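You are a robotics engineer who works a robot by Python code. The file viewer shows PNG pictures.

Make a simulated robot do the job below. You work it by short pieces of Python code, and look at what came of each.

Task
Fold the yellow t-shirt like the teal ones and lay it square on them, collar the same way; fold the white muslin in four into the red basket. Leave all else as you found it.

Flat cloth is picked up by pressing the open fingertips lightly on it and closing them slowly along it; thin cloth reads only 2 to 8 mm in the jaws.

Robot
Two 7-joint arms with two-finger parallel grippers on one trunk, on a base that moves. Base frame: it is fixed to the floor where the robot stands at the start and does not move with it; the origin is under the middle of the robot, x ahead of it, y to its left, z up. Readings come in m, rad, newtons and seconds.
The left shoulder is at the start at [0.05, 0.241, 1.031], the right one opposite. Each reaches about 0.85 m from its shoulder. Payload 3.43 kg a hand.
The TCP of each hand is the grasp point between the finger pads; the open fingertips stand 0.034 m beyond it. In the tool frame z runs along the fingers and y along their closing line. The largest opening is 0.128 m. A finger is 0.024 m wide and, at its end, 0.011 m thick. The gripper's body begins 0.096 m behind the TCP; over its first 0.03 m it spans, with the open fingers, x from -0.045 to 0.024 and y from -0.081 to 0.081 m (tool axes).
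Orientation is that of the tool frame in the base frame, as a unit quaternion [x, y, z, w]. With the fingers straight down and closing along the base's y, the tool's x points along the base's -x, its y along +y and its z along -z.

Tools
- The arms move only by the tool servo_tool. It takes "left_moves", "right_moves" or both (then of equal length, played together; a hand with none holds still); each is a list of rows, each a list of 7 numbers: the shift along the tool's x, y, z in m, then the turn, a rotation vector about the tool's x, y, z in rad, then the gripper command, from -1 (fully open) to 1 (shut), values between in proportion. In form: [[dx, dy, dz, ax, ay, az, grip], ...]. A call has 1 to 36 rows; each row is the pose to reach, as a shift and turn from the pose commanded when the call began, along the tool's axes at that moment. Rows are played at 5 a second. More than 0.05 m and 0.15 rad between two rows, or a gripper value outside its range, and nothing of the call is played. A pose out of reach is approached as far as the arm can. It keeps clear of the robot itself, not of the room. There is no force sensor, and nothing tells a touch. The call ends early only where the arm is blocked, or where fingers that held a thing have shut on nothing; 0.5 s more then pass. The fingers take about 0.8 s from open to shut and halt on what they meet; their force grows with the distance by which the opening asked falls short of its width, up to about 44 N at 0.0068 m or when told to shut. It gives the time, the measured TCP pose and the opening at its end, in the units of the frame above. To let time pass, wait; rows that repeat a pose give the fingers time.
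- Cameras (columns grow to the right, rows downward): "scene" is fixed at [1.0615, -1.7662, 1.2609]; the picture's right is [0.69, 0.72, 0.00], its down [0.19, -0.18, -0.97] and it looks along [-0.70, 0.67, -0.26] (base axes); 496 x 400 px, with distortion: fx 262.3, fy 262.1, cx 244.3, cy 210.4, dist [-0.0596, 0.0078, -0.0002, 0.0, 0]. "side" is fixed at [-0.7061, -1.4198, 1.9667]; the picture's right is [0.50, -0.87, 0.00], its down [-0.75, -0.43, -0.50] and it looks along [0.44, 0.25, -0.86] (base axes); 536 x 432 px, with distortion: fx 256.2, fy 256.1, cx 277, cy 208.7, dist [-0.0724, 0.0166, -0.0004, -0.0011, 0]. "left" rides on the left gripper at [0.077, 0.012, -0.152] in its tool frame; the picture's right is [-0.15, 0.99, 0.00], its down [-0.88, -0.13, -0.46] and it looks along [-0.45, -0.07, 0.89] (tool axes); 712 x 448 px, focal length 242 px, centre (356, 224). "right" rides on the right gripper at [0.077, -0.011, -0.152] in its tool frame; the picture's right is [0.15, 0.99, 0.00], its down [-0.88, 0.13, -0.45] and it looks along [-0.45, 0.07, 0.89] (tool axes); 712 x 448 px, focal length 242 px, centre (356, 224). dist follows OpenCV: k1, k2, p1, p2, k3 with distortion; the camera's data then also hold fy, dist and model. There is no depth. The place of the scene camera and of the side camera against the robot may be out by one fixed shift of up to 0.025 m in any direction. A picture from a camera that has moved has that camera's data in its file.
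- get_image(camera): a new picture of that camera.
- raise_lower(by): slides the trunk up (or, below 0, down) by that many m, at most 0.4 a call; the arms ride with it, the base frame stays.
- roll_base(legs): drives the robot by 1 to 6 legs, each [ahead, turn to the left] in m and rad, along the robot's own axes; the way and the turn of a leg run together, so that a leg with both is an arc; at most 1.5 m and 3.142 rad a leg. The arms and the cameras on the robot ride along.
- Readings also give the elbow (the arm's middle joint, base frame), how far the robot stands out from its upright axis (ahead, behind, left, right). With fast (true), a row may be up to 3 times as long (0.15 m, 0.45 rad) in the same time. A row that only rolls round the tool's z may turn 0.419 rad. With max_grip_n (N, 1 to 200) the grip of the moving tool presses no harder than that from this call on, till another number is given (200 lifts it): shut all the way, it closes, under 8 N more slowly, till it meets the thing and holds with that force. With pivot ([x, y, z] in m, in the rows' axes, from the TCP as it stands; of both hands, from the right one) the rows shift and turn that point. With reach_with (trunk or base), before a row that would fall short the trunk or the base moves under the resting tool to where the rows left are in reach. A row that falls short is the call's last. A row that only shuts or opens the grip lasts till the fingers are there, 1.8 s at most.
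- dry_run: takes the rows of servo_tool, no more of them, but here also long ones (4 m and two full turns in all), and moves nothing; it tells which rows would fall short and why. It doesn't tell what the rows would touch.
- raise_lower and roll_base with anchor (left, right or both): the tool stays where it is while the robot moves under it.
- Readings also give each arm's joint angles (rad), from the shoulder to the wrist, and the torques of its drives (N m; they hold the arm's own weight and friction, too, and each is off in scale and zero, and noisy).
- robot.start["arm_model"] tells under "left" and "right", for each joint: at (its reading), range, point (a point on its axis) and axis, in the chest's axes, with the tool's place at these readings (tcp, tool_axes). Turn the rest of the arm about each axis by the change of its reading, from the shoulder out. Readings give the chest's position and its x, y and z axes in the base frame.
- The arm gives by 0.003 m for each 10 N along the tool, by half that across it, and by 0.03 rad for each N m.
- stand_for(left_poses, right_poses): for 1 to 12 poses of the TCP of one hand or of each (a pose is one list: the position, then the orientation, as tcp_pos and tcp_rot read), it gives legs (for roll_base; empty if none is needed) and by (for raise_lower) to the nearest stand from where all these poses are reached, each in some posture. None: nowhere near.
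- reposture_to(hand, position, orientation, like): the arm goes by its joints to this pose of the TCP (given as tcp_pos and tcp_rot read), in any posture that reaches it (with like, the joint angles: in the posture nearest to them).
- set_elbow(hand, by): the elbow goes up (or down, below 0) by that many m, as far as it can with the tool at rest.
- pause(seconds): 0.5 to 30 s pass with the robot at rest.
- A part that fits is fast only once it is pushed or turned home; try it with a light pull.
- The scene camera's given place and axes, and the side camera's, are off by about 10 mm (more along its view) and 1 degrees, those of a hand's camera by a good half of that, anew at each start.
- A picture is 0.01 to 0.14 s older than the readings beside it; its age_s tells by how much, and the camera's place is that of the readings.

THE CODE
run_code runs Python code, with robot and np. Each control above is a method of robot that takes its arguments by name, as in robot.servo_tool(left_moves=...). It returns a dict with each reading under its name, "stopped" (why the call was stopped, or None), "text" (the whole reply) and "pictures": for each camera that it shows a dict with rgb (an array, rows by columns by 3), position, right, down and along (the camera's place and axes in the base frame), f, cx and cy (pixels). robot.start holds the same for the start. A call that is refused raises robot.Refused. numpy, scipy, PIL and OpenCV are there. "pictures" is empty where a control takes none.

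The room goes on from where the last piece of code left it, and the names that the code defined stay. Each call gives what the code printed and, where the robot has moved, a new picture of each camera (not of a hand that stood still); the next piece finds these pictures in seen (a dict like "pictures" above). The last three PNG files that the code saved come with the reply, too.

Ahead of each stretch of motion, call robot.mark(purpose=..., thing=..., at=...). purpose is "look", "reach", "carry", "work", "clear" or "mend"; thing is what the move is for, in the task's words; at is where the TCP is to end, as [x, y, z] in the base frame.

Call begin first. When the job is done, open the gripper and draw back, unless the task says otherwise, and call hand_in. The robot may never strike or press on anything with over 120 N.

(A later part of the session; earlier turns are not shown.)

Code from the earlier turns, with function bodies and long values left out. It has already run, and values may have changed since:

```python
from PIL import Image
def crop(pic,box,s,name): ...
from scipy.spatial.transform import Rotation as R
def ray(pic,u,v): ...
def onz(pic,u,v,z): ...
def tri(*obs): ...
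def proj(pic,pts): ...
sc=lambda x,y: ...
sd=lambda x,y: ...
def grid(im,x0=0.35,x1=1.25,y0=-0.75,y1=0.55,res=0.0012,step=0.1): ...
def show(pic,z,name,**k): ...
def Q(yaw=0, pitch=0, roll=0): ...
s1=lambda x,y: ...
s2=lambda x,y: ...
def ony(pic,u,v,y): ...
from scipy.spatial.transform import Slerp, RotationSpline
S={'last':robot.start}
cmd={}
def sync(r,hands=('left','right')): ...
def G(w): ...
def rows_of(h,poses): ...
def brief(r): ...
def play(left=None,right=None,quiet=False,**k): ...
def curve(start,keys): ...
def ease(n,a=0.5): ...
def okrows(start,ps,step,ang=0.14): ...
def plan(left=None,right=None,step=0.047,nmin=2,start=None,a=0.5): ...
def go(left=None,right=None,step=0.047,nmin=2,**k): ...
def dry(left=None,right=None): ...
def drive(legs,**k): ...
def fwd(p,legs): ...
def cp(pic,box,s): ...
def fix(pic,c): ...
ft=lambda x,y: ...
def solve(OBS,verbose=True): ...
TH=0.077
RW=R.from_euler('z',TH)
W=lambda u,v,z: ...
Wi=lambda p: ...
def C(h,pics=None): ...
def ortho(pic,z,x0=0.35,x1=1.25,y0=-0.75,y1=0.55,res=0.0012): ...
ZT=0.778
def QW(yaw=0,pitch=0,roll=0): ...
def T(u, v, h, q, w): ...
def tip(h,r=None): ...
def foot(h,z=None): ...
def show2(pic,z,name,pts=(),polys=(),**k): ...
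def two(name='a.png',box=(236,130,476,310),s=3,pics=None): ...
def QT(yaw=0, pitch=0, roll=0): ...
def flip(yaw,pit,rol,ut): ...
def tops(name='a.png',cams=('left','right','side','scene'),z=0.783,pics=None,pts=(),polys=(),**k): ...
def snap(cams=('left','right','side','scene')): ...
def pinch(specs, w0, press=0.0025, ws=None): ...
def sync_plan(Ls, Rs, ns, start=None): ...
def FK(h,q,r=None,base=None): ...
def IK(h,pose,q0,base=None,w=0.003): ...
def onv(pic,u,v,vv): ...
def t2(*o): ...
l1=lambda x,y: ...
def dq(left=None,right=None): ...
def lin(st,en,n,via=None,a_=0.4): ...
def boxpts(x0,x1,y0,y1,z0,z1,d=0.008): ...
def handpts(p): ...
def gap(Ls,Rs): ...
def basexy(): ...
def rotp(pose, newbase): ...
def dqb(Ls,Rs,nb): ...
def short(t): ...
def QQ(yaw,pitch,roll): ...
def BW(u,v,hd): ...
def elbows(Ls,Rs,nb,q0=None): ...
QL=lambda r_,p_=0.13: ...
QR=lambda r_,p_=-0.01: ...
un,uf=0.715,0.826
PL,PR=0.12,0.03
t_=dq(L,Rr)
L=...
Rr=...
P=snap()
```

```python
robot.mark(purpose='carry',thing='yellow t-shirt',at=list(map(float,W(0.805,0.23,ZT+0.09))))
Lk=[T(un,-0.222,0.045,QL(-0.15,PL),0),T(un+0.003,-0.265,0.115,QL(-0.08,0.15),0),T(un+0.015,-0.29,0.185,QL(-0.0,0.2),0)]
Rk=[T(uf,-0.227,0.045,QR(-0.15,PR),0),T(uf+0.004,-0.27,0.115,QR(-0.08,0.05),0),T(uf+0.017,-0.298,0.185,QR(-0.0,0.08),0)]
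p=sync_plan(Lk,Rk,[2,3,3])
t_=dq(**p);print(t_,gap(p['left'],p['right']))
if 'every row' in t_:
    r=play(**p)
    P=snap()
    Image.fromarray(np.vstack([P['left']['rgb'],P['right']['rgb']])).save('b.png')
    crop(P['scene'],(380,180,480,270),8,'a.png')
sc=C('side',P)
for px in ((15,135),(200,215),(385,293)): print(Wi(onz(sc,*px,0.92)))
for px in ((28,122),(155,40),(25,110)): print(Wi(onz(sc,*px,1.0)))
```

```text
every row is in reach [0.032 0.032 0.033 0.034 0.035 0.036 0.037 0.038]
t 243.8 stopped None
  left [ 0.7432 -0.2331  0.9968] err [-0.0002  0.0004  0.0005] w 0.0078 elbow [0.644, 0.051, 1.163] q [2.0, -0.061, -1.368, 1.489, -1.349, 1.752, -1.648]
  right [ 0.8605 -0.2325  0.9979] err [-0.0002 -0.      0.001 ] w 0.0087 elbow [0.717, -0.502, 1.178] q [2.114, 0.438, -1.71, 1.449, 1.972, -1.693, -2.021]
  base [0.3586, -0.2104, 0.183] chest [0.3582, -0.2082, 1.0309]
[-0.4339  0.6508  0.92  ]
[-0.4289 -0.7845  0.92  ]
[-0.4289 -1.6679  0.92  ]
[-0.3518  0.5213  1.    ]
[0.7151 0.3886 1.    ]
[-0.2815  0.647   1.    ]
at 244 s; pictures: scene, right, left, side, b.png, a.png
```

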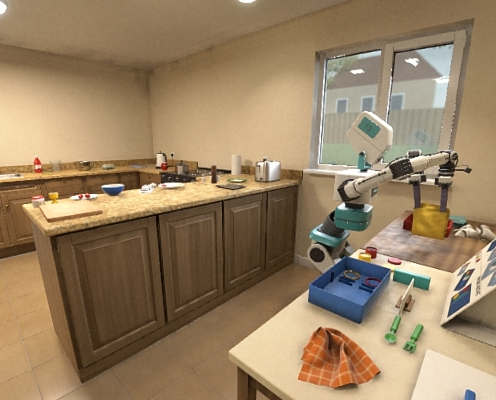

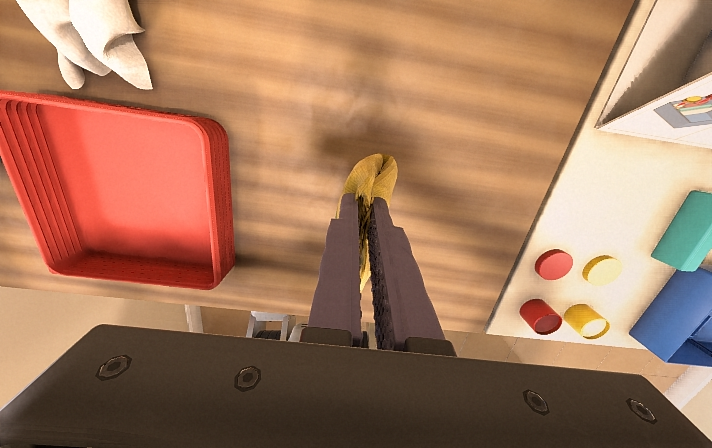

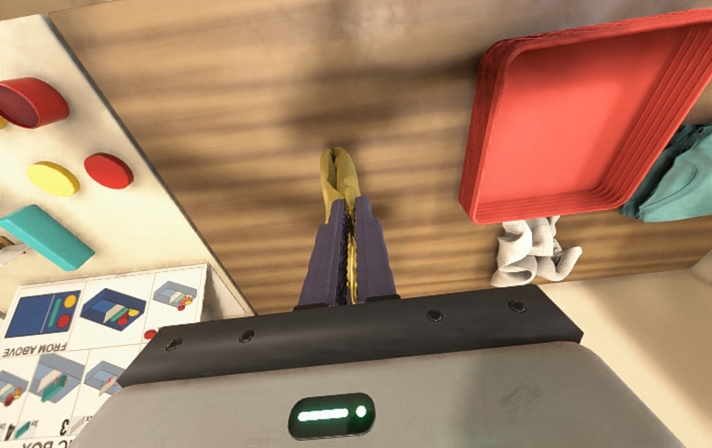

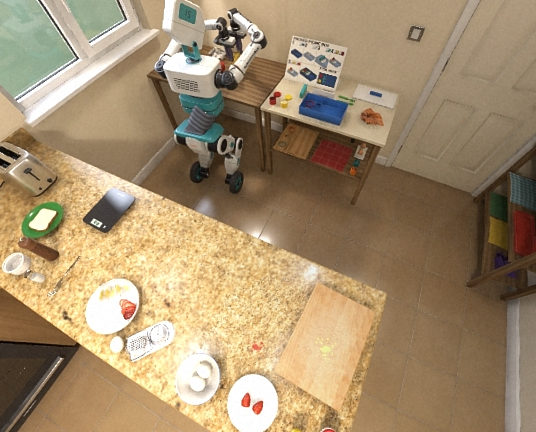

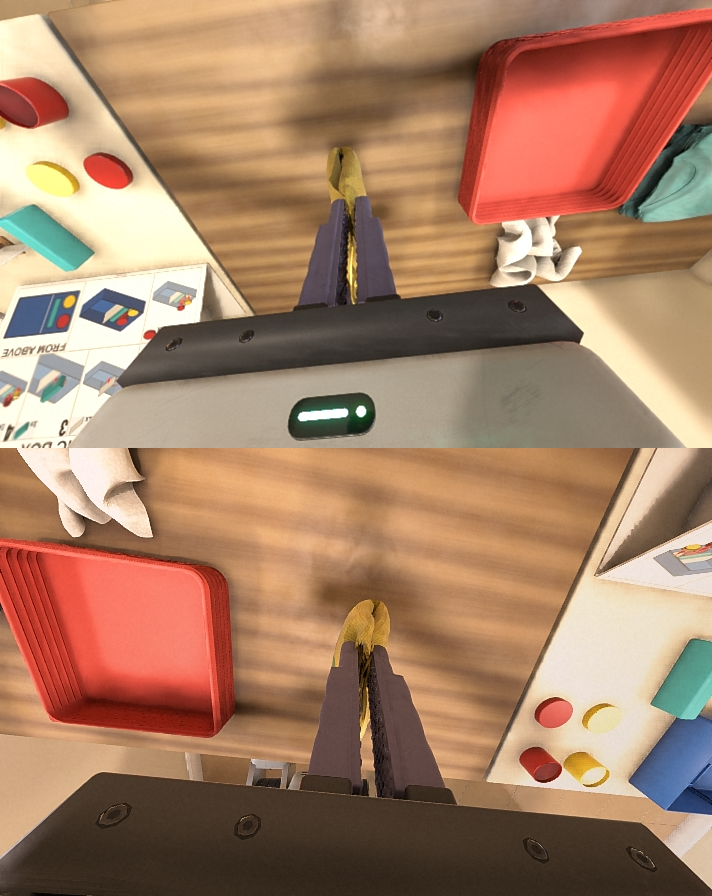

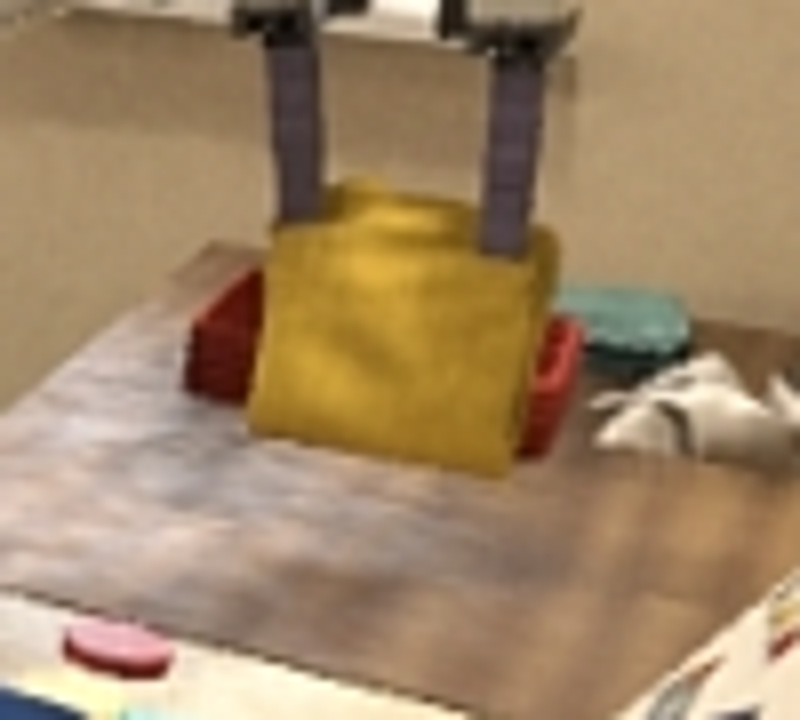

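```python
b0=basexy();print(Wi([b0[0],b0[1],0]),b0[2]-TH)
for bv,hd in ((0.0,0.45),(0.015,0.45),(0.02,0.42),(0.03,0.42)):
  nb=BW(0.338,bv,hd)
  for pl,pr in ((0.2,0.08),(0.26,0.13)):
    ks=[(0.27,0.26,0.35),(0.385,0.21,0.6),(0.385,0.17,0.6),(0.32,0.14,0.55),(0.245,0.06,0.55),(0.19,0.06,0.55)]
    Ls=[T(0.804,v,h,QL(rl,pl),0) for v,h,rl in ks];Rs=[T(0.917,v,h,QR(rl,pr),0) for v,h,rl in ks]
    e=elbows(Ls[:3],Rs[:3],nb)
    print(bv,hd,pl,pr,gap(Ls,Rs).min(),e['left'][0],short(dqb(Ls,Rs,nb)))
```

```text
[ 0.3414 -0.2374  0.    ] 0.106
0.0 0.45 0.2 0.08 0.038 [0.506 0.41  1.154] right row 2  row 2: the arm is stretched; short by 0.031 m and 0.07 rad
0.0 0.45 0.26 0.13 0.038 [0.497 0.422 1.154] OK
0.015 0.45 0.2 0.08 0.038 [0.511 0.417 1.155] OK
0.015 0.45 0.26 0.13 0.038 [0.502 0.428 1.156] OK
0.02 0.42 0.2 0.08 0.038 [0.517 0.425 1.155] OK
0.02 0.42 0.26 0.13 0.038 [0.509 0.436 1.156] OK
0.03 0.42 0.2 0.08 0.038 [0.521 0.429 1.156] OK
0.03 0.42 0.26 0.13 0.038 [0.512 0.44  1.157] OK
at 247 s; pictures: scene, side
```

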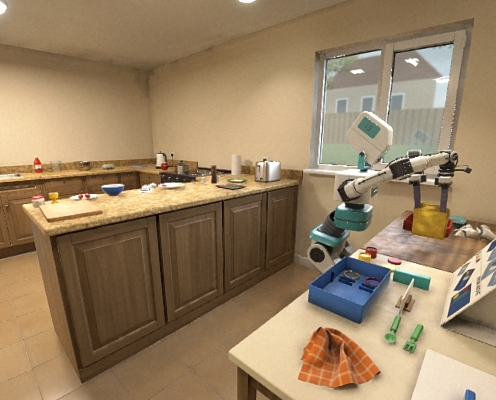

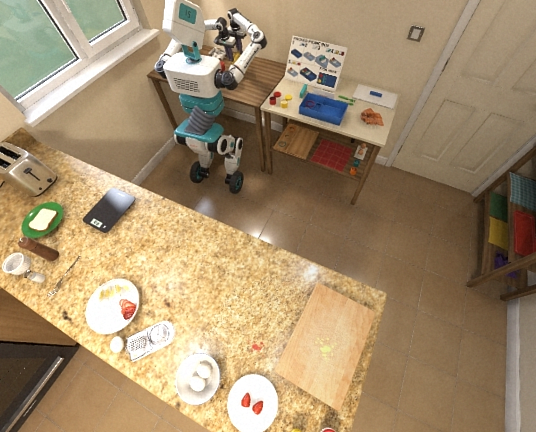

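```python
crop(P['side'],(0,0,220,150),6,'a.png');crop(P['scene'],(290,10,496,220),5,'b.png')
```

```text
at 247 s; pictures: a.png, b.png
```

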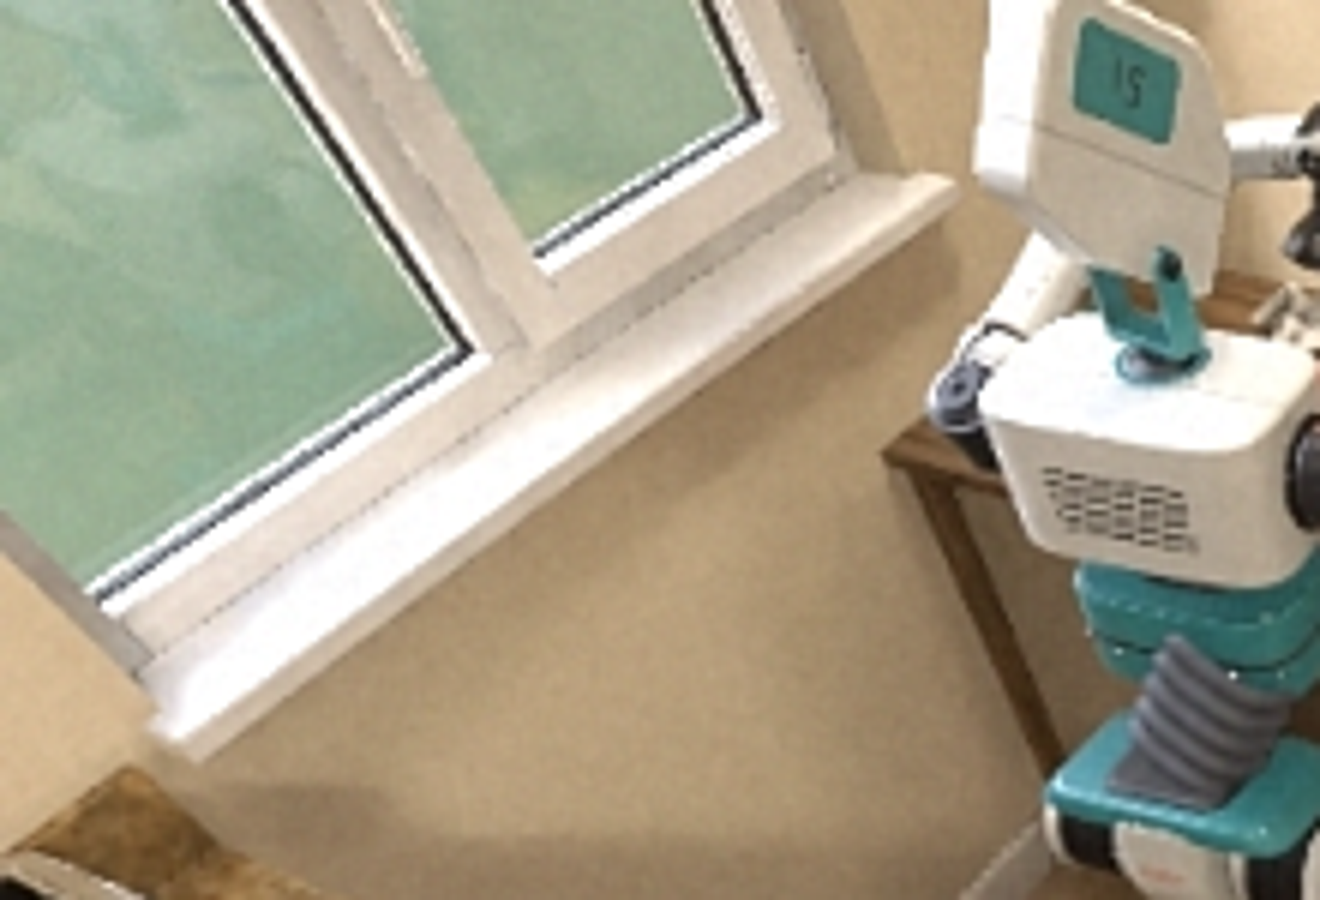

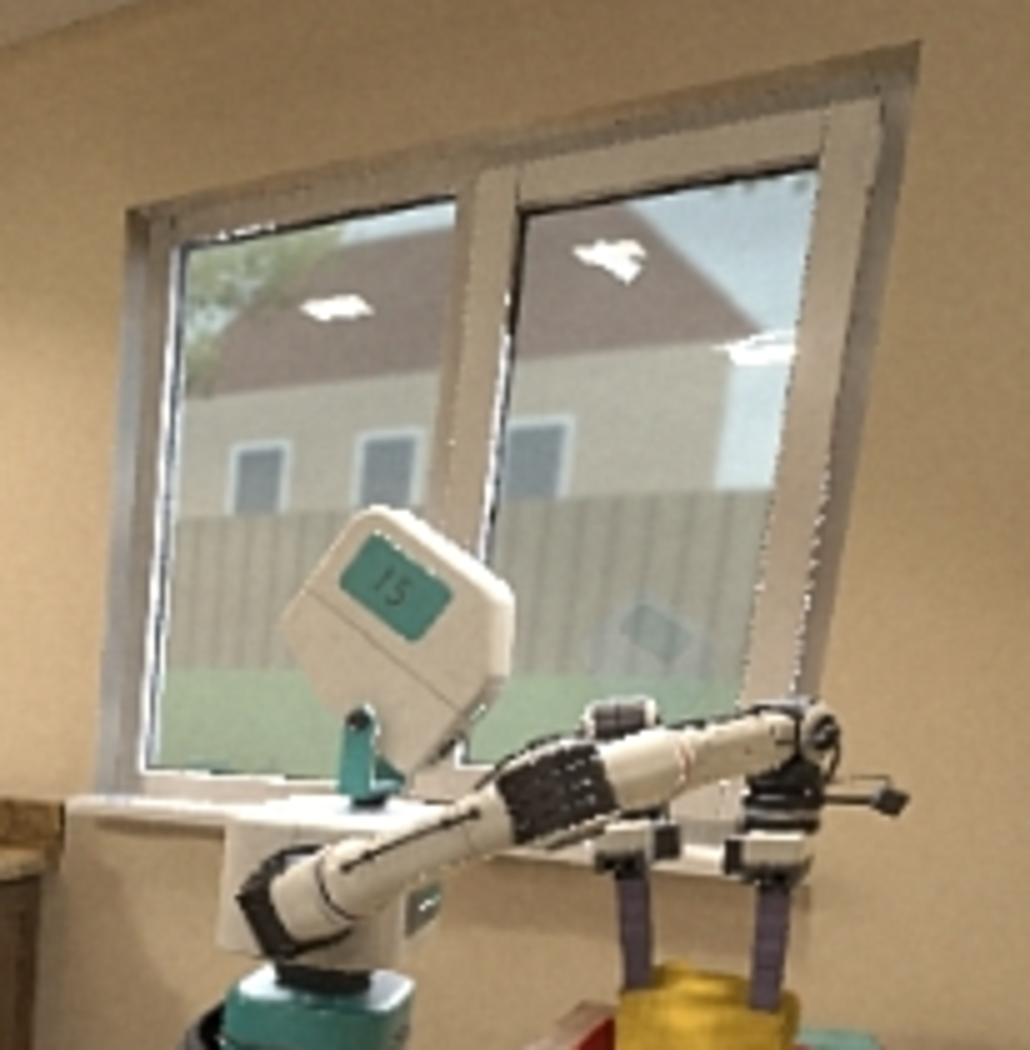

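```python
A_=cp(C('side',P),(0,0,220,150),6);B_=cp(C('scene',P),(290,10,496,220),5)
print('sill left front top',t2(A_(185,742),B_(68,803)))
print('glass left bottom',t2(A_(85,600),B_(148,768)))
print('sash glass left bottom',t2(A_(535,262),B_(462,762)))
print('table corner',onz(*A_(883,452),ZT)@RW.as_matrix())
for nm,px in (('sill right front',(952,183)),('sill right wall',(930,176)),('jamb front',(900,176)),('jamb back',(856,174)),('sill left front',(185,742)),('left back',(140,680)),('mid front',(570,463))):
    print(nm,[np.round(Wi(onz(*A_(*px),z)),3) for z in (1.0,1.03)])
```

```text
sill left front top (array([-0.3701,  0.4307,  0.2521]), array([0.0033, 0.0033]))
glass left bottom (array([-0.2947,  0.6087,  0.3157]), array([0.0022, 0.0022]))
sash glass left bottom (array([0.3057, 0.5656, 0.3619]), array([0.0014, 0.0014]))
table corner [0.5604 0.4653 0.778 ]
sill right front [array([0.858, 0.473, 1.   ]), array([0.807, 0.416, 1.03 ])]
sill right wall [array([0.865, 0.518, 1.   ]), array([0.813, 0.459, 1.03 ])]
jamb front [array([0.851, 0.56 , 1.   ]), array([0.8 , 0.5 , 1.03])]
jamb back [array([0.835, 0.626, 1.   ]), array([0.785, 0.565, 1.03 ])]
sill left front [array([-0.353,  0.495,  1.   ]), array([-0.367,  0.437,  1.03 ])]
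left back [array([-0.306,  0.634,  1.   ]), array([-0.322,  0.572,  1.03 ])]
mid front [array([0.159, 0.473, 1.   ]), array([0.13 , 0.416, 1.03 ])]
at 247 s; pictures: none, as the robot has not moved
```

```python
def sillgap(h,ks,nb,q0=None):
    q=np.array(q0 if q0 is not None else S['last'][h+'_joint angles']);o=[]
    for k in ks:
        q,e=IK(h,k,q,base=(*nb,1.03));pp=np.array([Wi(x) for x in FK(h,q,base=(*nb,1.03))[2]])
        seg=np.vstack([np.linspace(pp[1],pp[3],20),np.linspace(pp[3],pp[5],20)])
        dv=np.maximum(0.42-seg[:,1],0);dz=np.maximum(seg[:,2]-1.03,0)
        o.append((round(float(np.hypot(dv,dz).min()),3),np.round(pp[3],2).tolist()))
    return o
nb=BW(0.338,0.012,0.45);pl,pr=0.22,0.10
Ls=[T(0.804,v,h,QL(rl,pl),0) for v,h,rl in ks];Rs=[T(0.917,v,h,QR(rl,pr),0) for v,h,rl in ks]
print(sillgap('left',Ls,nb));print(short(dqb(Ls,Rs,nb)))
from scipy.optimize import fsolve
def legs3(x): return [[x[0],0],[0,x[1]],[x[2],nb[2]-b0[2]-x[1]]]
for back in (-0.22,-0.26,-0.3):
    x=fsolve(lambda y:(fwd(b0,legs3([back,*y]))-nb)[:2],[0.9,0.4]);print(back,np.round(legs3([back,*x]),3).tolist())
# with the turn merged into the backing arc
def legs2(x): return [[x[0],x[1]],[x[2],nb[2]-b0[2]-x[1]]]
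for a1 in (0.5,0.7,0.9):
    x=fsolve(lambda y:(fwd(b0,legs2([y[0],a1,y[1]]))-nb)[:2],[-0.4,0.6]);print(a1,np.round(legs2([x[0],a1,x[1]]),3).tolist())
```

```text
[(0.142, [0.52, 0.36, 1.19]), (0.112, [0.5, 0.41, 1.17]), (0.101, [0.51, 0.42, 1.16]), (0.106, [0.53, 0.39, 1.14]), (0.107, [0.56, 0.34, 1.11]), (0.141, [0.58, 0.3, 1.1])]
OK
-0.22 [[-0.22, 0.0], [0.0, 1.248], [0.36, -0.904]]
-0.26 [[-0.26, 0.0], [0.0, 1.096], [0.386, -0.752]]
-0.3 [[-0.3, 0.0], [0.0, 0.967], [0.414, -0.623]]
0.5 [[-1.282, 0.5], [1.374, -0.156]]
0.7 [[-1.215, 0.7], [1.324, -0.356]]
0.9 [[-1.139, 0.9], [1.264, -0.556]]
at 247 s; pictures: scene, side
```

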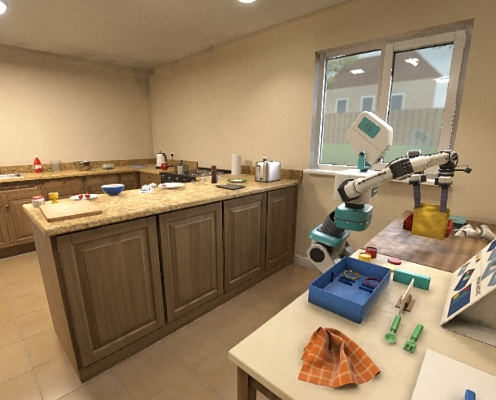

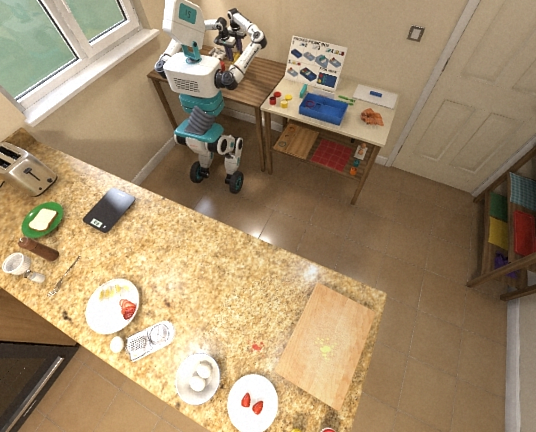

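```python
nb=BW(0.334,0.012,0.45)
x=fsolve(lambda y:(fwd(b0,legs3([-0.29,*y]))-nb)[:2],[0.9,0.4]);legs=legs3([-0.29,*x]);print(legs)
Lc=rotp(T(0.804,0.27,0.26,QL(0.3,pl),0),nb);Rc=rotp(T(0.917,0.27,0.26,QR(0.3,pr),0),nb)
mid=lambda h,e:((cmd[h][0]+e[0])/2+[0,0,0.02],Slerp([0,1],R.concatenate([cmd[h][1],e[1]]))(0.5),1.0)
p=sync_plan([mid('left',Lc),Lc],[mid('right',Rc),Rc],[4,5])
tipof=lambda k:Wi(k[0]+k[1].apply([0,0,0.034]))-[0,0,ZT]
print([round(float(np.linalg.norm(tipof(l)-tipof(r_))),3) for l,r_ in zip(p['left'],p['right'])],tipof(Lc),tipof(Rc))
t_=dq(**p);print(t_,gap(p['left'],p['right']))
if 'every row' in t_:
    r=play(**p)
    r=drive(legs)
    b1=basexy();print(Wi([b1[0],b1[1],0]),b1[2]-TH,tip('left'),tip('right'))
    P=snap()
    tops('a.png',cams=('left','right'),pics=P,z=ZT+0.028,x0=0.7,x1=1.05,y0=0.1,y1=0.48,res=0.0006)
    Image.fromarray(np.vstack([P['left']['rgb'],P['right']['rgb']])).save('b.png')
```

```text
[[-0.29, 0], [0, np.float64(1.0113183694762418)], [np.float64(0.40419049899577864), np.float64(-0.6673183694762417)]]
[0.113, 0.112, 0.112, 0.112, 0.112, 0.112, 0.112, 0.113, 0.113] [ 0.8708 -0.153   0.26  ] [ 0.9772 -0.1911  0.26  ]
every row is in reach [0.037 0.037 0.037 0.037 0.037 0.037 0.037 0.037 0.038]
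t 249.8 stopped None
  left [ 0.8701 -0.0925  1.0691] err [-0.0002  0.0005 -0.0006] w 0.0076 elbow [0.616, 0.076, 1.206] q [2.173, 0.037, -1.616, 1.094, -1.396, 1.805, -2.601]
  right [ 0.9823 -0.1237  1.0698] err [-0.0008  0.0004 -0.0005] w 0.0086 elbow [0.709, -0.33, 1.168] q [2.044, -0.122, -1.637, 0.283, 1.939, -1.682, -2.196]
  base [0.3586, -0.2104, 0.183] chest [0.3581, -0.2084, 1.0305]
t 256.8 stopped None
  left [0.7554 0.3358 1.0691] err [0. 0. 0.] w 0.0074 elbow [0.457, 0.4, 1.205] q [2.175, 0.037, -1.614, 1.093, -1.396, 1.806, -2.608]
  right [0.8712 0.3478 1.0699] err [0. 0. 0.] w 0.0084 elbow [0.687, 0.06, 1.168] q [2.053, -0.141, -1.698, 0.244, 1.997, -1.684, -2.213]
  base [0.3227, 0.0409, 0.557] chest [0.321, 0.0406, 1.0299]
[0.3249 0.016  0.    ] 0.48000000000000004 [0.7862 0.2866 0.2594] [0.8986 0.2899 0.2596]
at 257 s; pictures: scene, right, left, side, a.png, b.png
```

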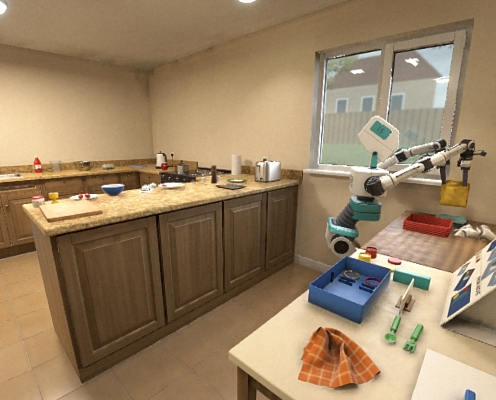

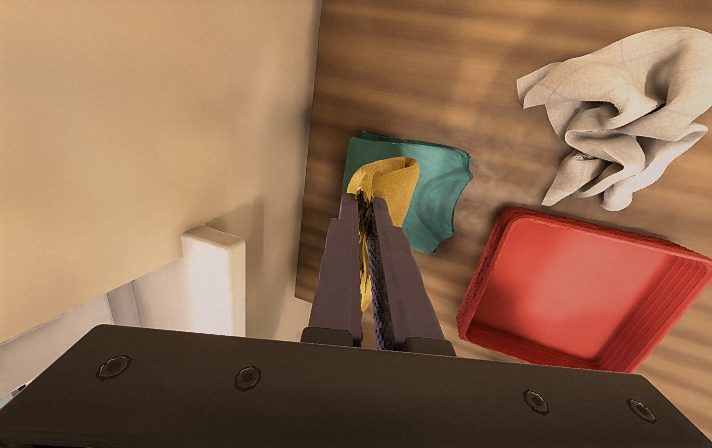

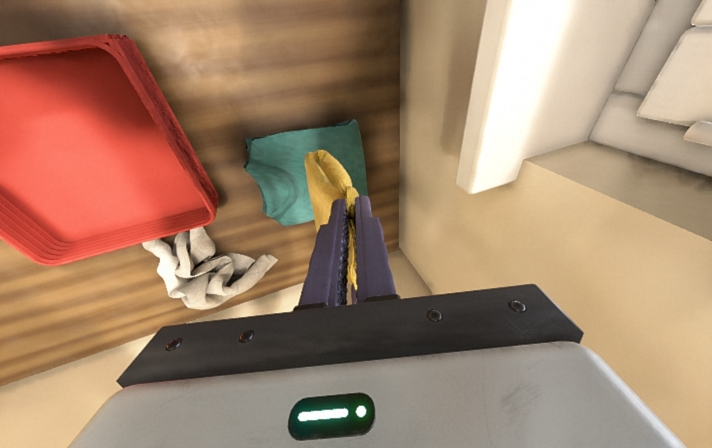

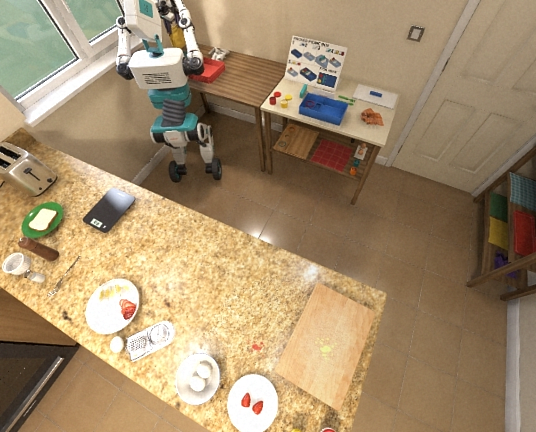

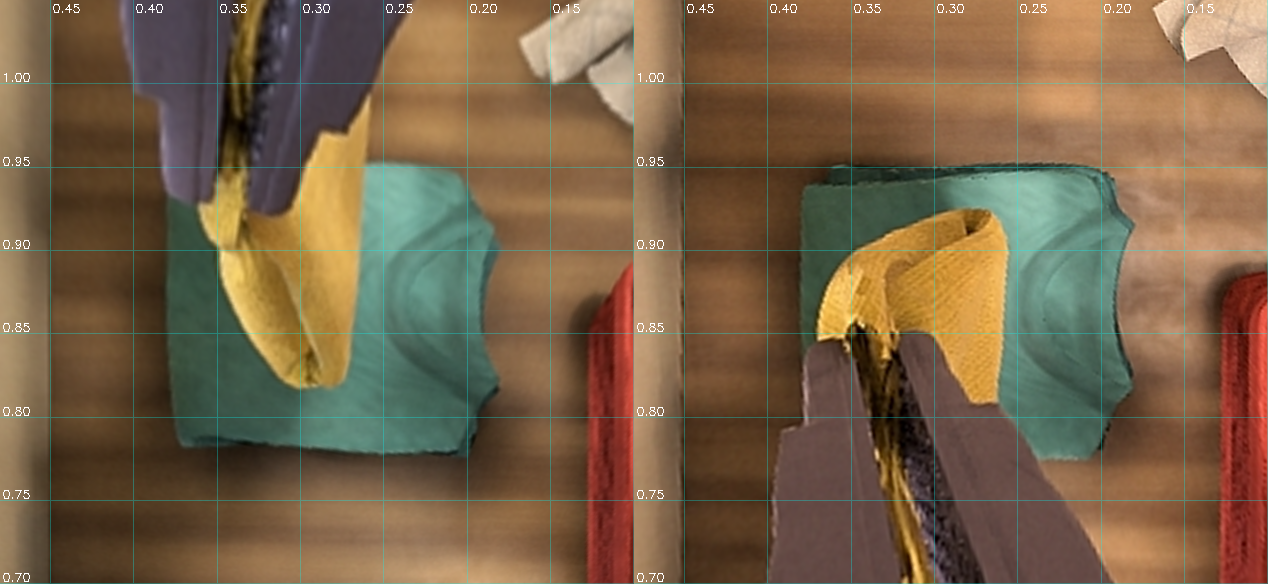

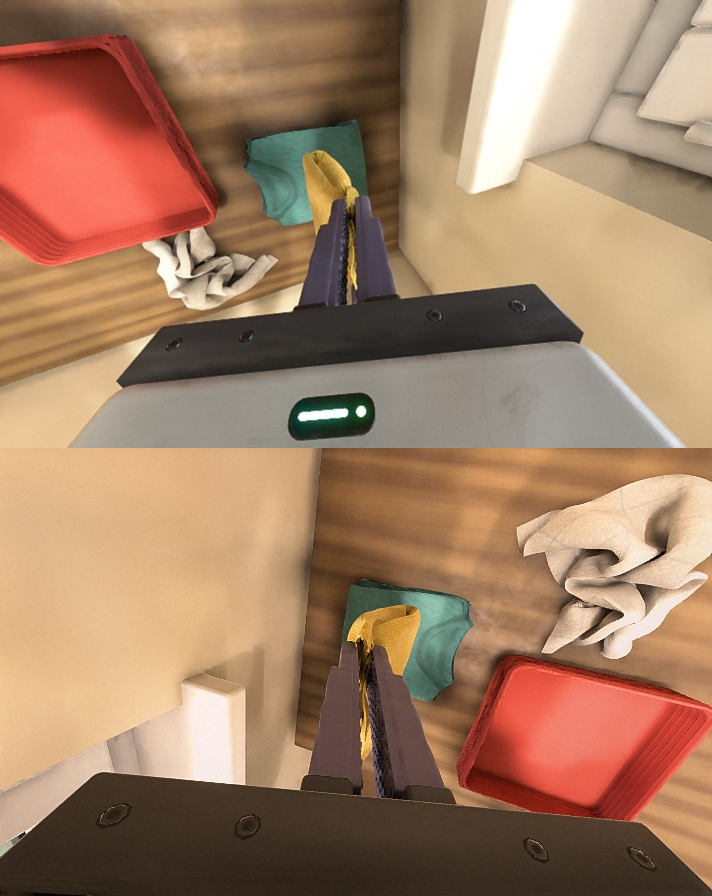

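```python
P=snap()
b1=basexy();print(Wi([b1[0],b1[1],0]),b1[2]-TH,tip('left'),tip('right'),S['last']['left_gripper_width'],S['last']['right_gripper_width'])
Lc_,Rc_=C('left',P),C('right',P)
print('sill corner',t2((Lc_,470,193),(Rc_,244,240)),t2((Lc_,458,183),(Rc_,229,249)))
print('teal near collar tip',t2((Lc_,245,170),(Rc_,452,237)),'far tip',t2((Lc_,262,208),(Rc_,473,178)))
un,uf=0.804,0.917
ks=[(0.345,0.235,0.5),(0.377,0.195,0.6),(0.377,0.175,0.6),(0.357,0.16,0.6),(0.31,0.132,0.58),(0.265,0.09,0.56),(0.24,0.062,0.55)]
Lk=[T(un,v,h,QL(rl,pl),0) for v,h,rl in ks];Rk=[T(uf,v,h,QR(rl,pr),0) for v,h,rl in ks]
p=sync_plan(Lk,Rk,[3,2,2,1,2,2,2])
print(dq(p['left']+[T(un,0.185,0.06,QL(0.55,pl),0.02)],p['right']+[T(uf,0.185,0.06,QR(0.55,pr),0.02)]))
print(sillgap('left',Lk,b1))
for h in ('left','right'):
    mx=[]
    for k in p[h]:
        pts=np.array([Wi(x) for x in handpts(k)]);mx.append(round(float(pts[:,1].max()),3))
    print(h,max(mx))
```

```text
[0.3249 0.016  0.    ] 0.48000000000000004 [0.7862 0.2866 0.2594] [0.8986 0.2899 0.2596] 0.0074 0.0084
sill corner (array([0.8234, 0.4212, 0.237 ]), array([0.0086, 0.0086])) (array([0.813 , 0.4228, 0.2355]), array([0.0056, 0.0056]))
teal near collar tip (array([0.8184, 0.1819, 0.0373]), array([0.0006, 0.0006])) far tip (array([0.9114, 0.1756, 0.0028]), array([0.0015, 0.0015]))
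every row is in reach
[(0.136, [0.49, 0.37, 1.2]), (0.125, [0.49, 0.39, 1.18]), (0.12, [0.49, 0.39, 1.18]), (0.122, [0.5, 0.38, 1.17]), (0.128, [0.52, 0.36, 1.16]), (0.133, [0.54, 0.34, 1.14]), (0.136, [0.55, 0.32, 1.12])]
left 0.393
right 0.393
at 258 s; pictures: scene, side
```

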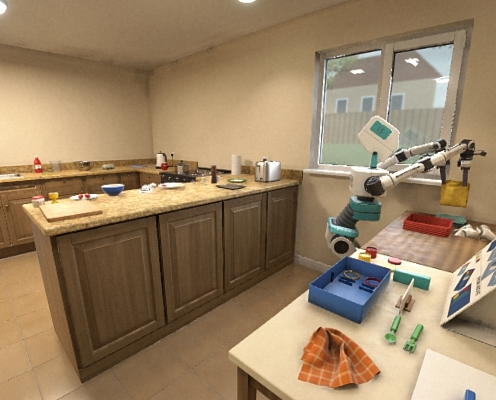

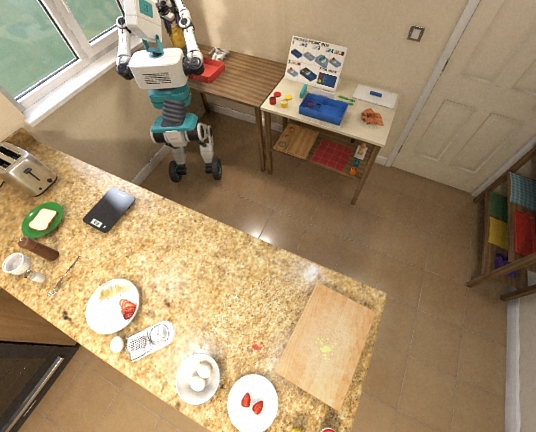

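```python
robot.mark(purpose='carry',thing='yellow t-shirt',at=list(map(float,W(0.804,0.225,ZT+0.09))))
p=sync_plan(Lk[:2],Rk[:2],[3,3])
r=play(**p)
P=snap()
tops('a.png',cams=('left','right'),pics=P,z=ZT+0.035,x0=0.72,x1=1.02,y0=0.14,y1=0.46,res=0.0005)
crop(P['scene'],(410,160,496,250),9,'b.png')
two('c.png',pics=P,box=(236,100,476,300),s=3)
```

```text
t 259.6 stopped None
  left [0.7667 0.4194 1.0009] err [0.     0.0009 0.0005] w 0.0074 elbow [0.459, 0.425, 1.183] q [2.1, 0.098, -1.822, 1.265, -1.635, 1.705, -2.634]
  right [0.8823 0.4271 1.0006] err [-0.0011 -0.     -0.0003] w 0.0084 elbow [0.734, 0.036, 1.12] q [1.864, 0.007, -1.581, 0.583, 1.932, -1.236, -2.035]
  base [0.323, 0.0412, 0.555] chest [0.321, 0.0409, 1.0305]
at 260 s; pictures: scene, right, left, side, a.png, b.png, c.png
```

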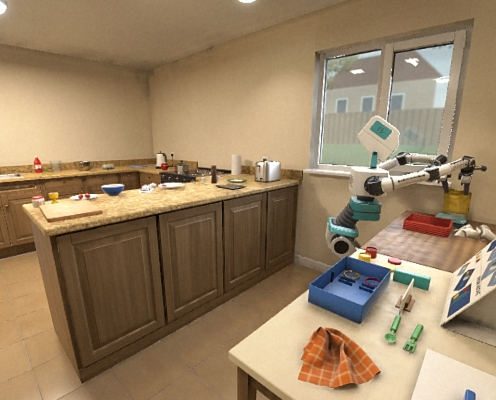

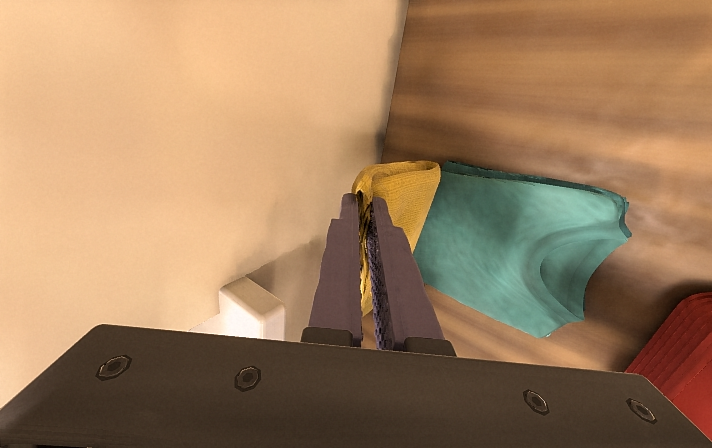

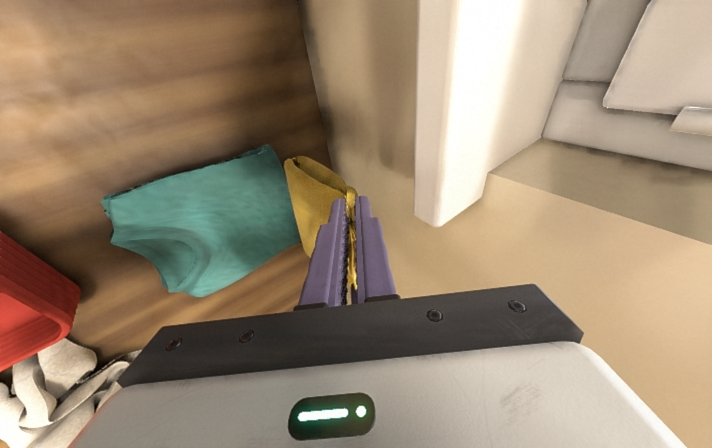

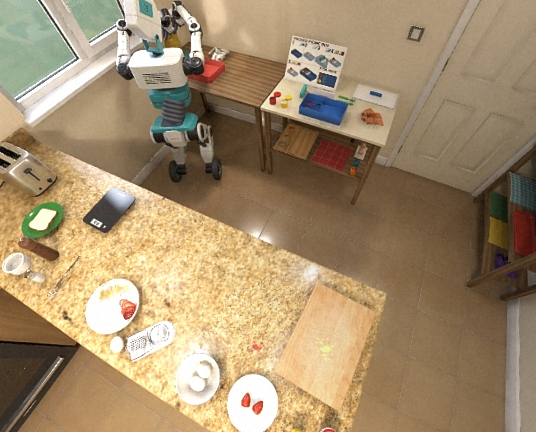

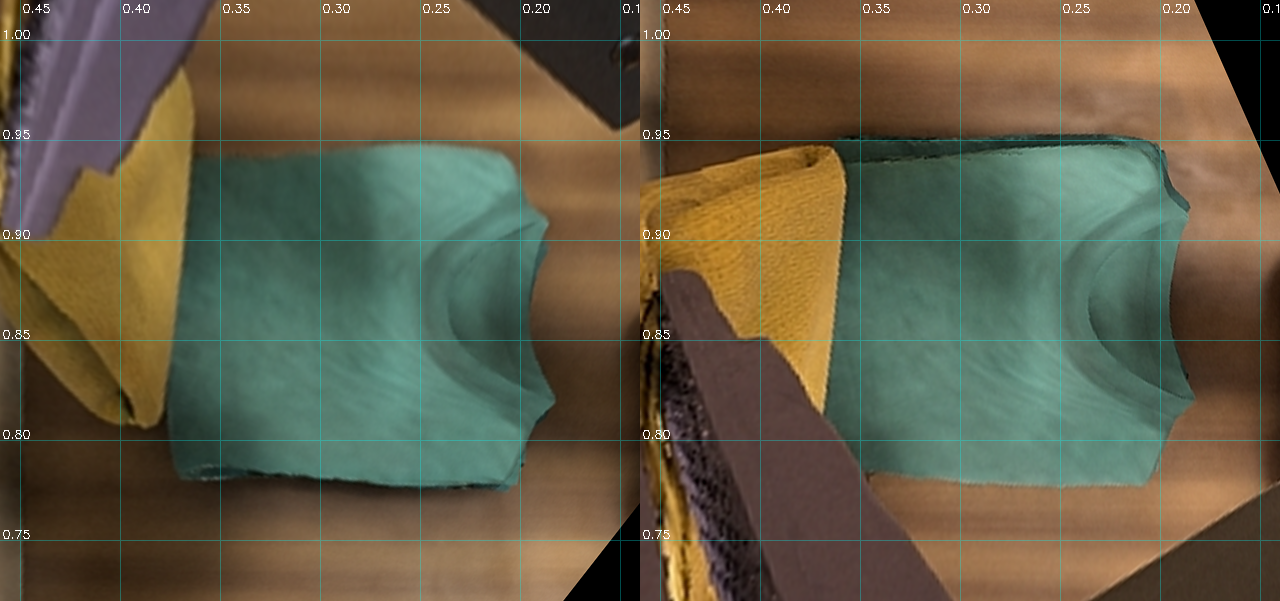

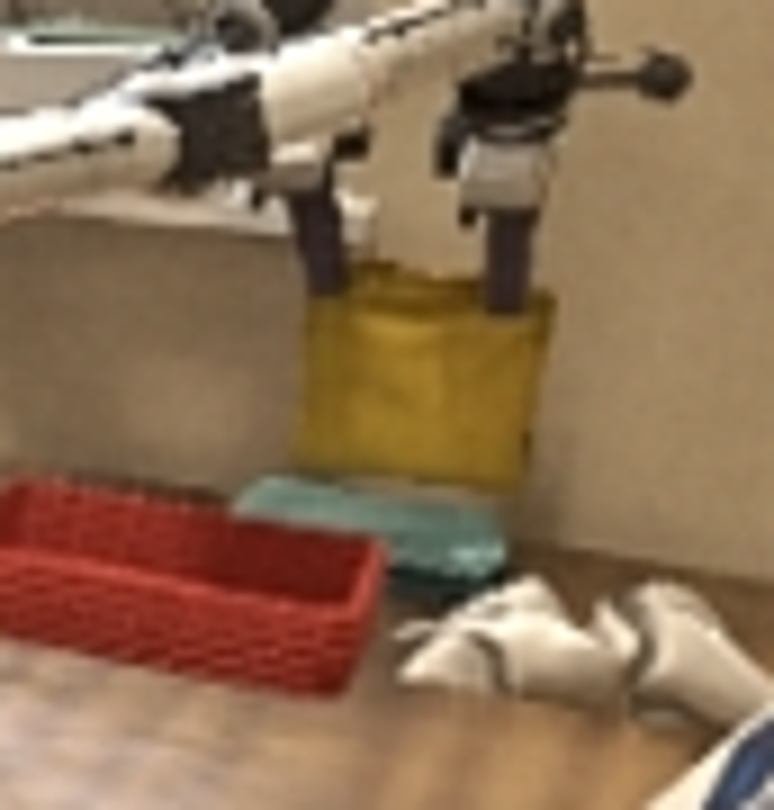

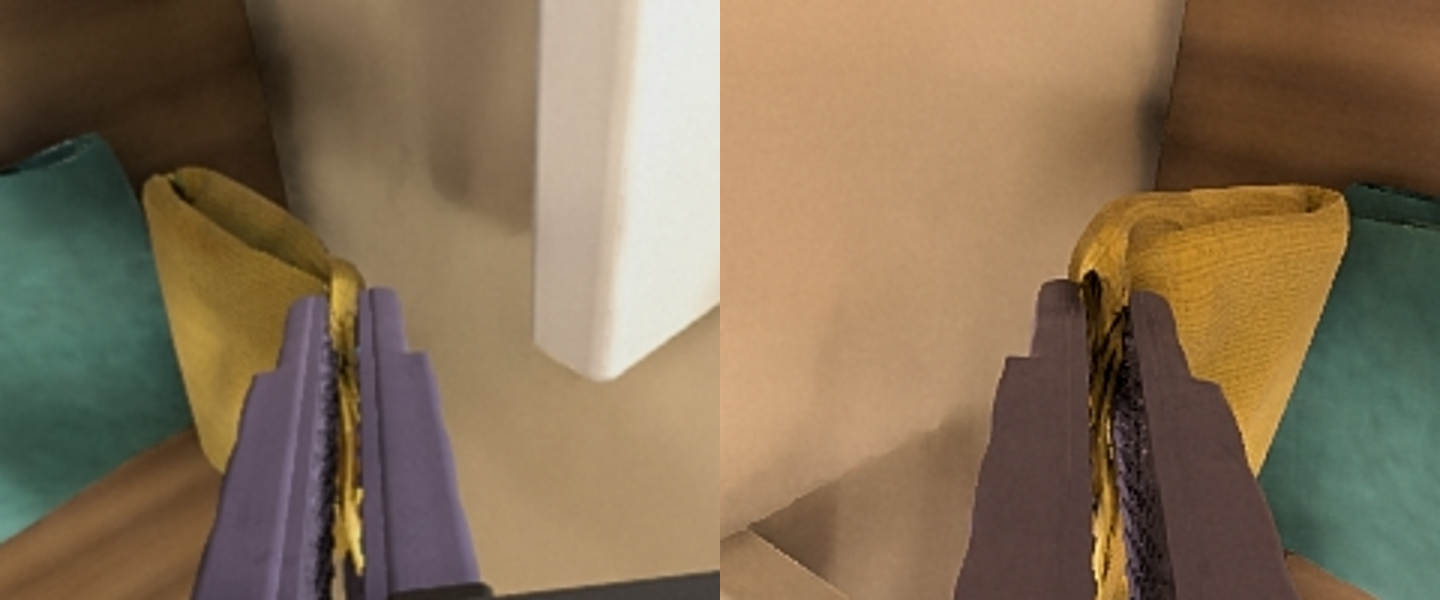

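```python
ks=[(0.794,0.369,0.182,0.6),(0.793,0.367,0.168,0.6),(0.794,0.345,0.15,0.6),(0.797,0.302,0.125,0.59),(0.80,0.26,0.088,0.58),(0.801,0.236,0.064,0.58)]
Lk=[T(u,v,h,QL(rl,pl-0.06*i/5),0) for i,(u,v,h,rl) in enumerate(ks)];Rk=[T(u+0.113,v+0.004*(1-i/5),h,QR(rl,pr-0.04*i/5),0) for i,(u,v,h,rl) in enumerate(ks)]
p=sync_plan(Lk,Rk,[2,2,2,2,2,2])
t_=dq(p['left']+[T(0.801,0.18,0.06,QL(0.58,0.16),0.02)],p['right']+[T(0.914,0.18,0.06,QR(0.58,0.06),0.02)]);print(t_,gap(p['left'],p['right']).min())
if 'every row' in t_:
    r=play(**p)
    P=snap()
    tops('a.png',cams=('left','right'),pics=P,z=ZT+0.04,x0=0.72,x1=1.02,y0=0.14,y1=0.46,res=0.0005)
    crop(P['scene'],(410,160,496,250),9,'b.png')
    two('c.png',pics=P,box=(236,100,476,300),s=3)
```

```text
left hand would fall short: row 13 (row 13: the arm would meet the robot's body; short by 0.036 m and 0.0 rad; no clear posture reaches the last pose from here; it does with the tool turned by [-0.262, 0.0, -0.035] rad about the base axes; with reach_with the robot looks for a place from which the rows are in reach) 0.035
at 261 s; pictures: scene, side
```

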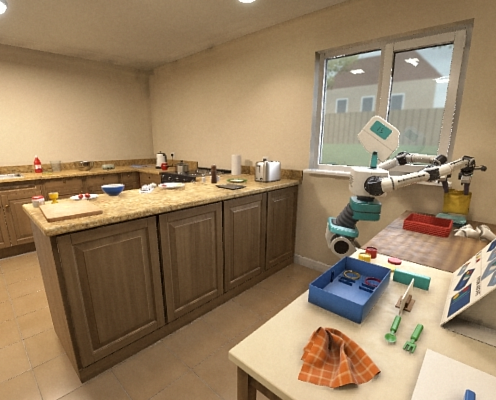

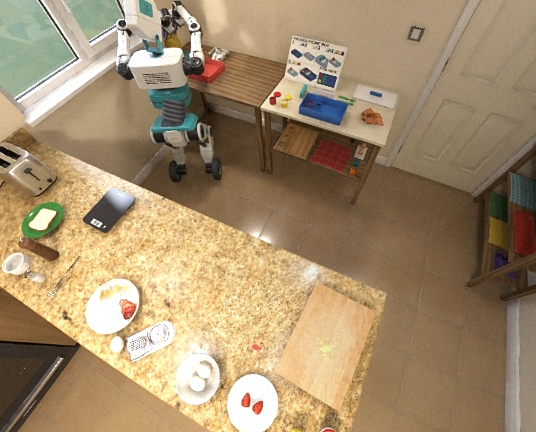

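```python
strokeL=[T(0.801,v,h,QL(rl,0.16),0.022) for v,h,rl in ((0.222,0.063,0.55),(0.2,0.061,0.48),(0.178,0.061,0.41))]
strokeR=[T(0.914,v,h,QR(rl,0.06),0.022) for v,h,rl in ((0.222,0.063,0.57),(0.2,0.061,0.55),(0.178,0.061,0.52))]
t_=dq(p['left']+strokeL,p['right']+strokeR);print(t_,gap(strokeL,strokeR).min())
if 'every row' in t_:
    r=play(**p)
    P=snap()
    tops('a.png',cams=('left','right'),pics=P,z=ZT+0.04,x0=0.72,x1=1.02,y0=0.14,y1=0.46,res=0.0005)
    crop(P['scene'],(410,160,496,250),9,'b.png')
    two('c.png',pics=P,box=(236,100,476,300),s=3)
```

```text
every row is in reach 0.035
t 263.7 stopped None
  left [0.7772 0.2785 0.8703] err [0.0007 0.0003 0.0002] w 0.0074 elbow [0.525, 0.34, 1.1181] q [1.895, -0.253, -1.868, 1.171, -1.628, 1.7, -2.321]
  right [0.8924 0.2871 0.8705] err [-0.0001  0.0002  0.0001] w 0.0084 elbow [0.8, -0.131, 1.065] q [1.714, 0.599, -1.674, 1.388, 1.815, -0.998, -1.88]
  base [0.323, 0.0412, 0.555] chest [0.3209, 0.041, 1.0293]
at 264 s; pictures: scene, right, left, side, a.png, b.png, c.png
```

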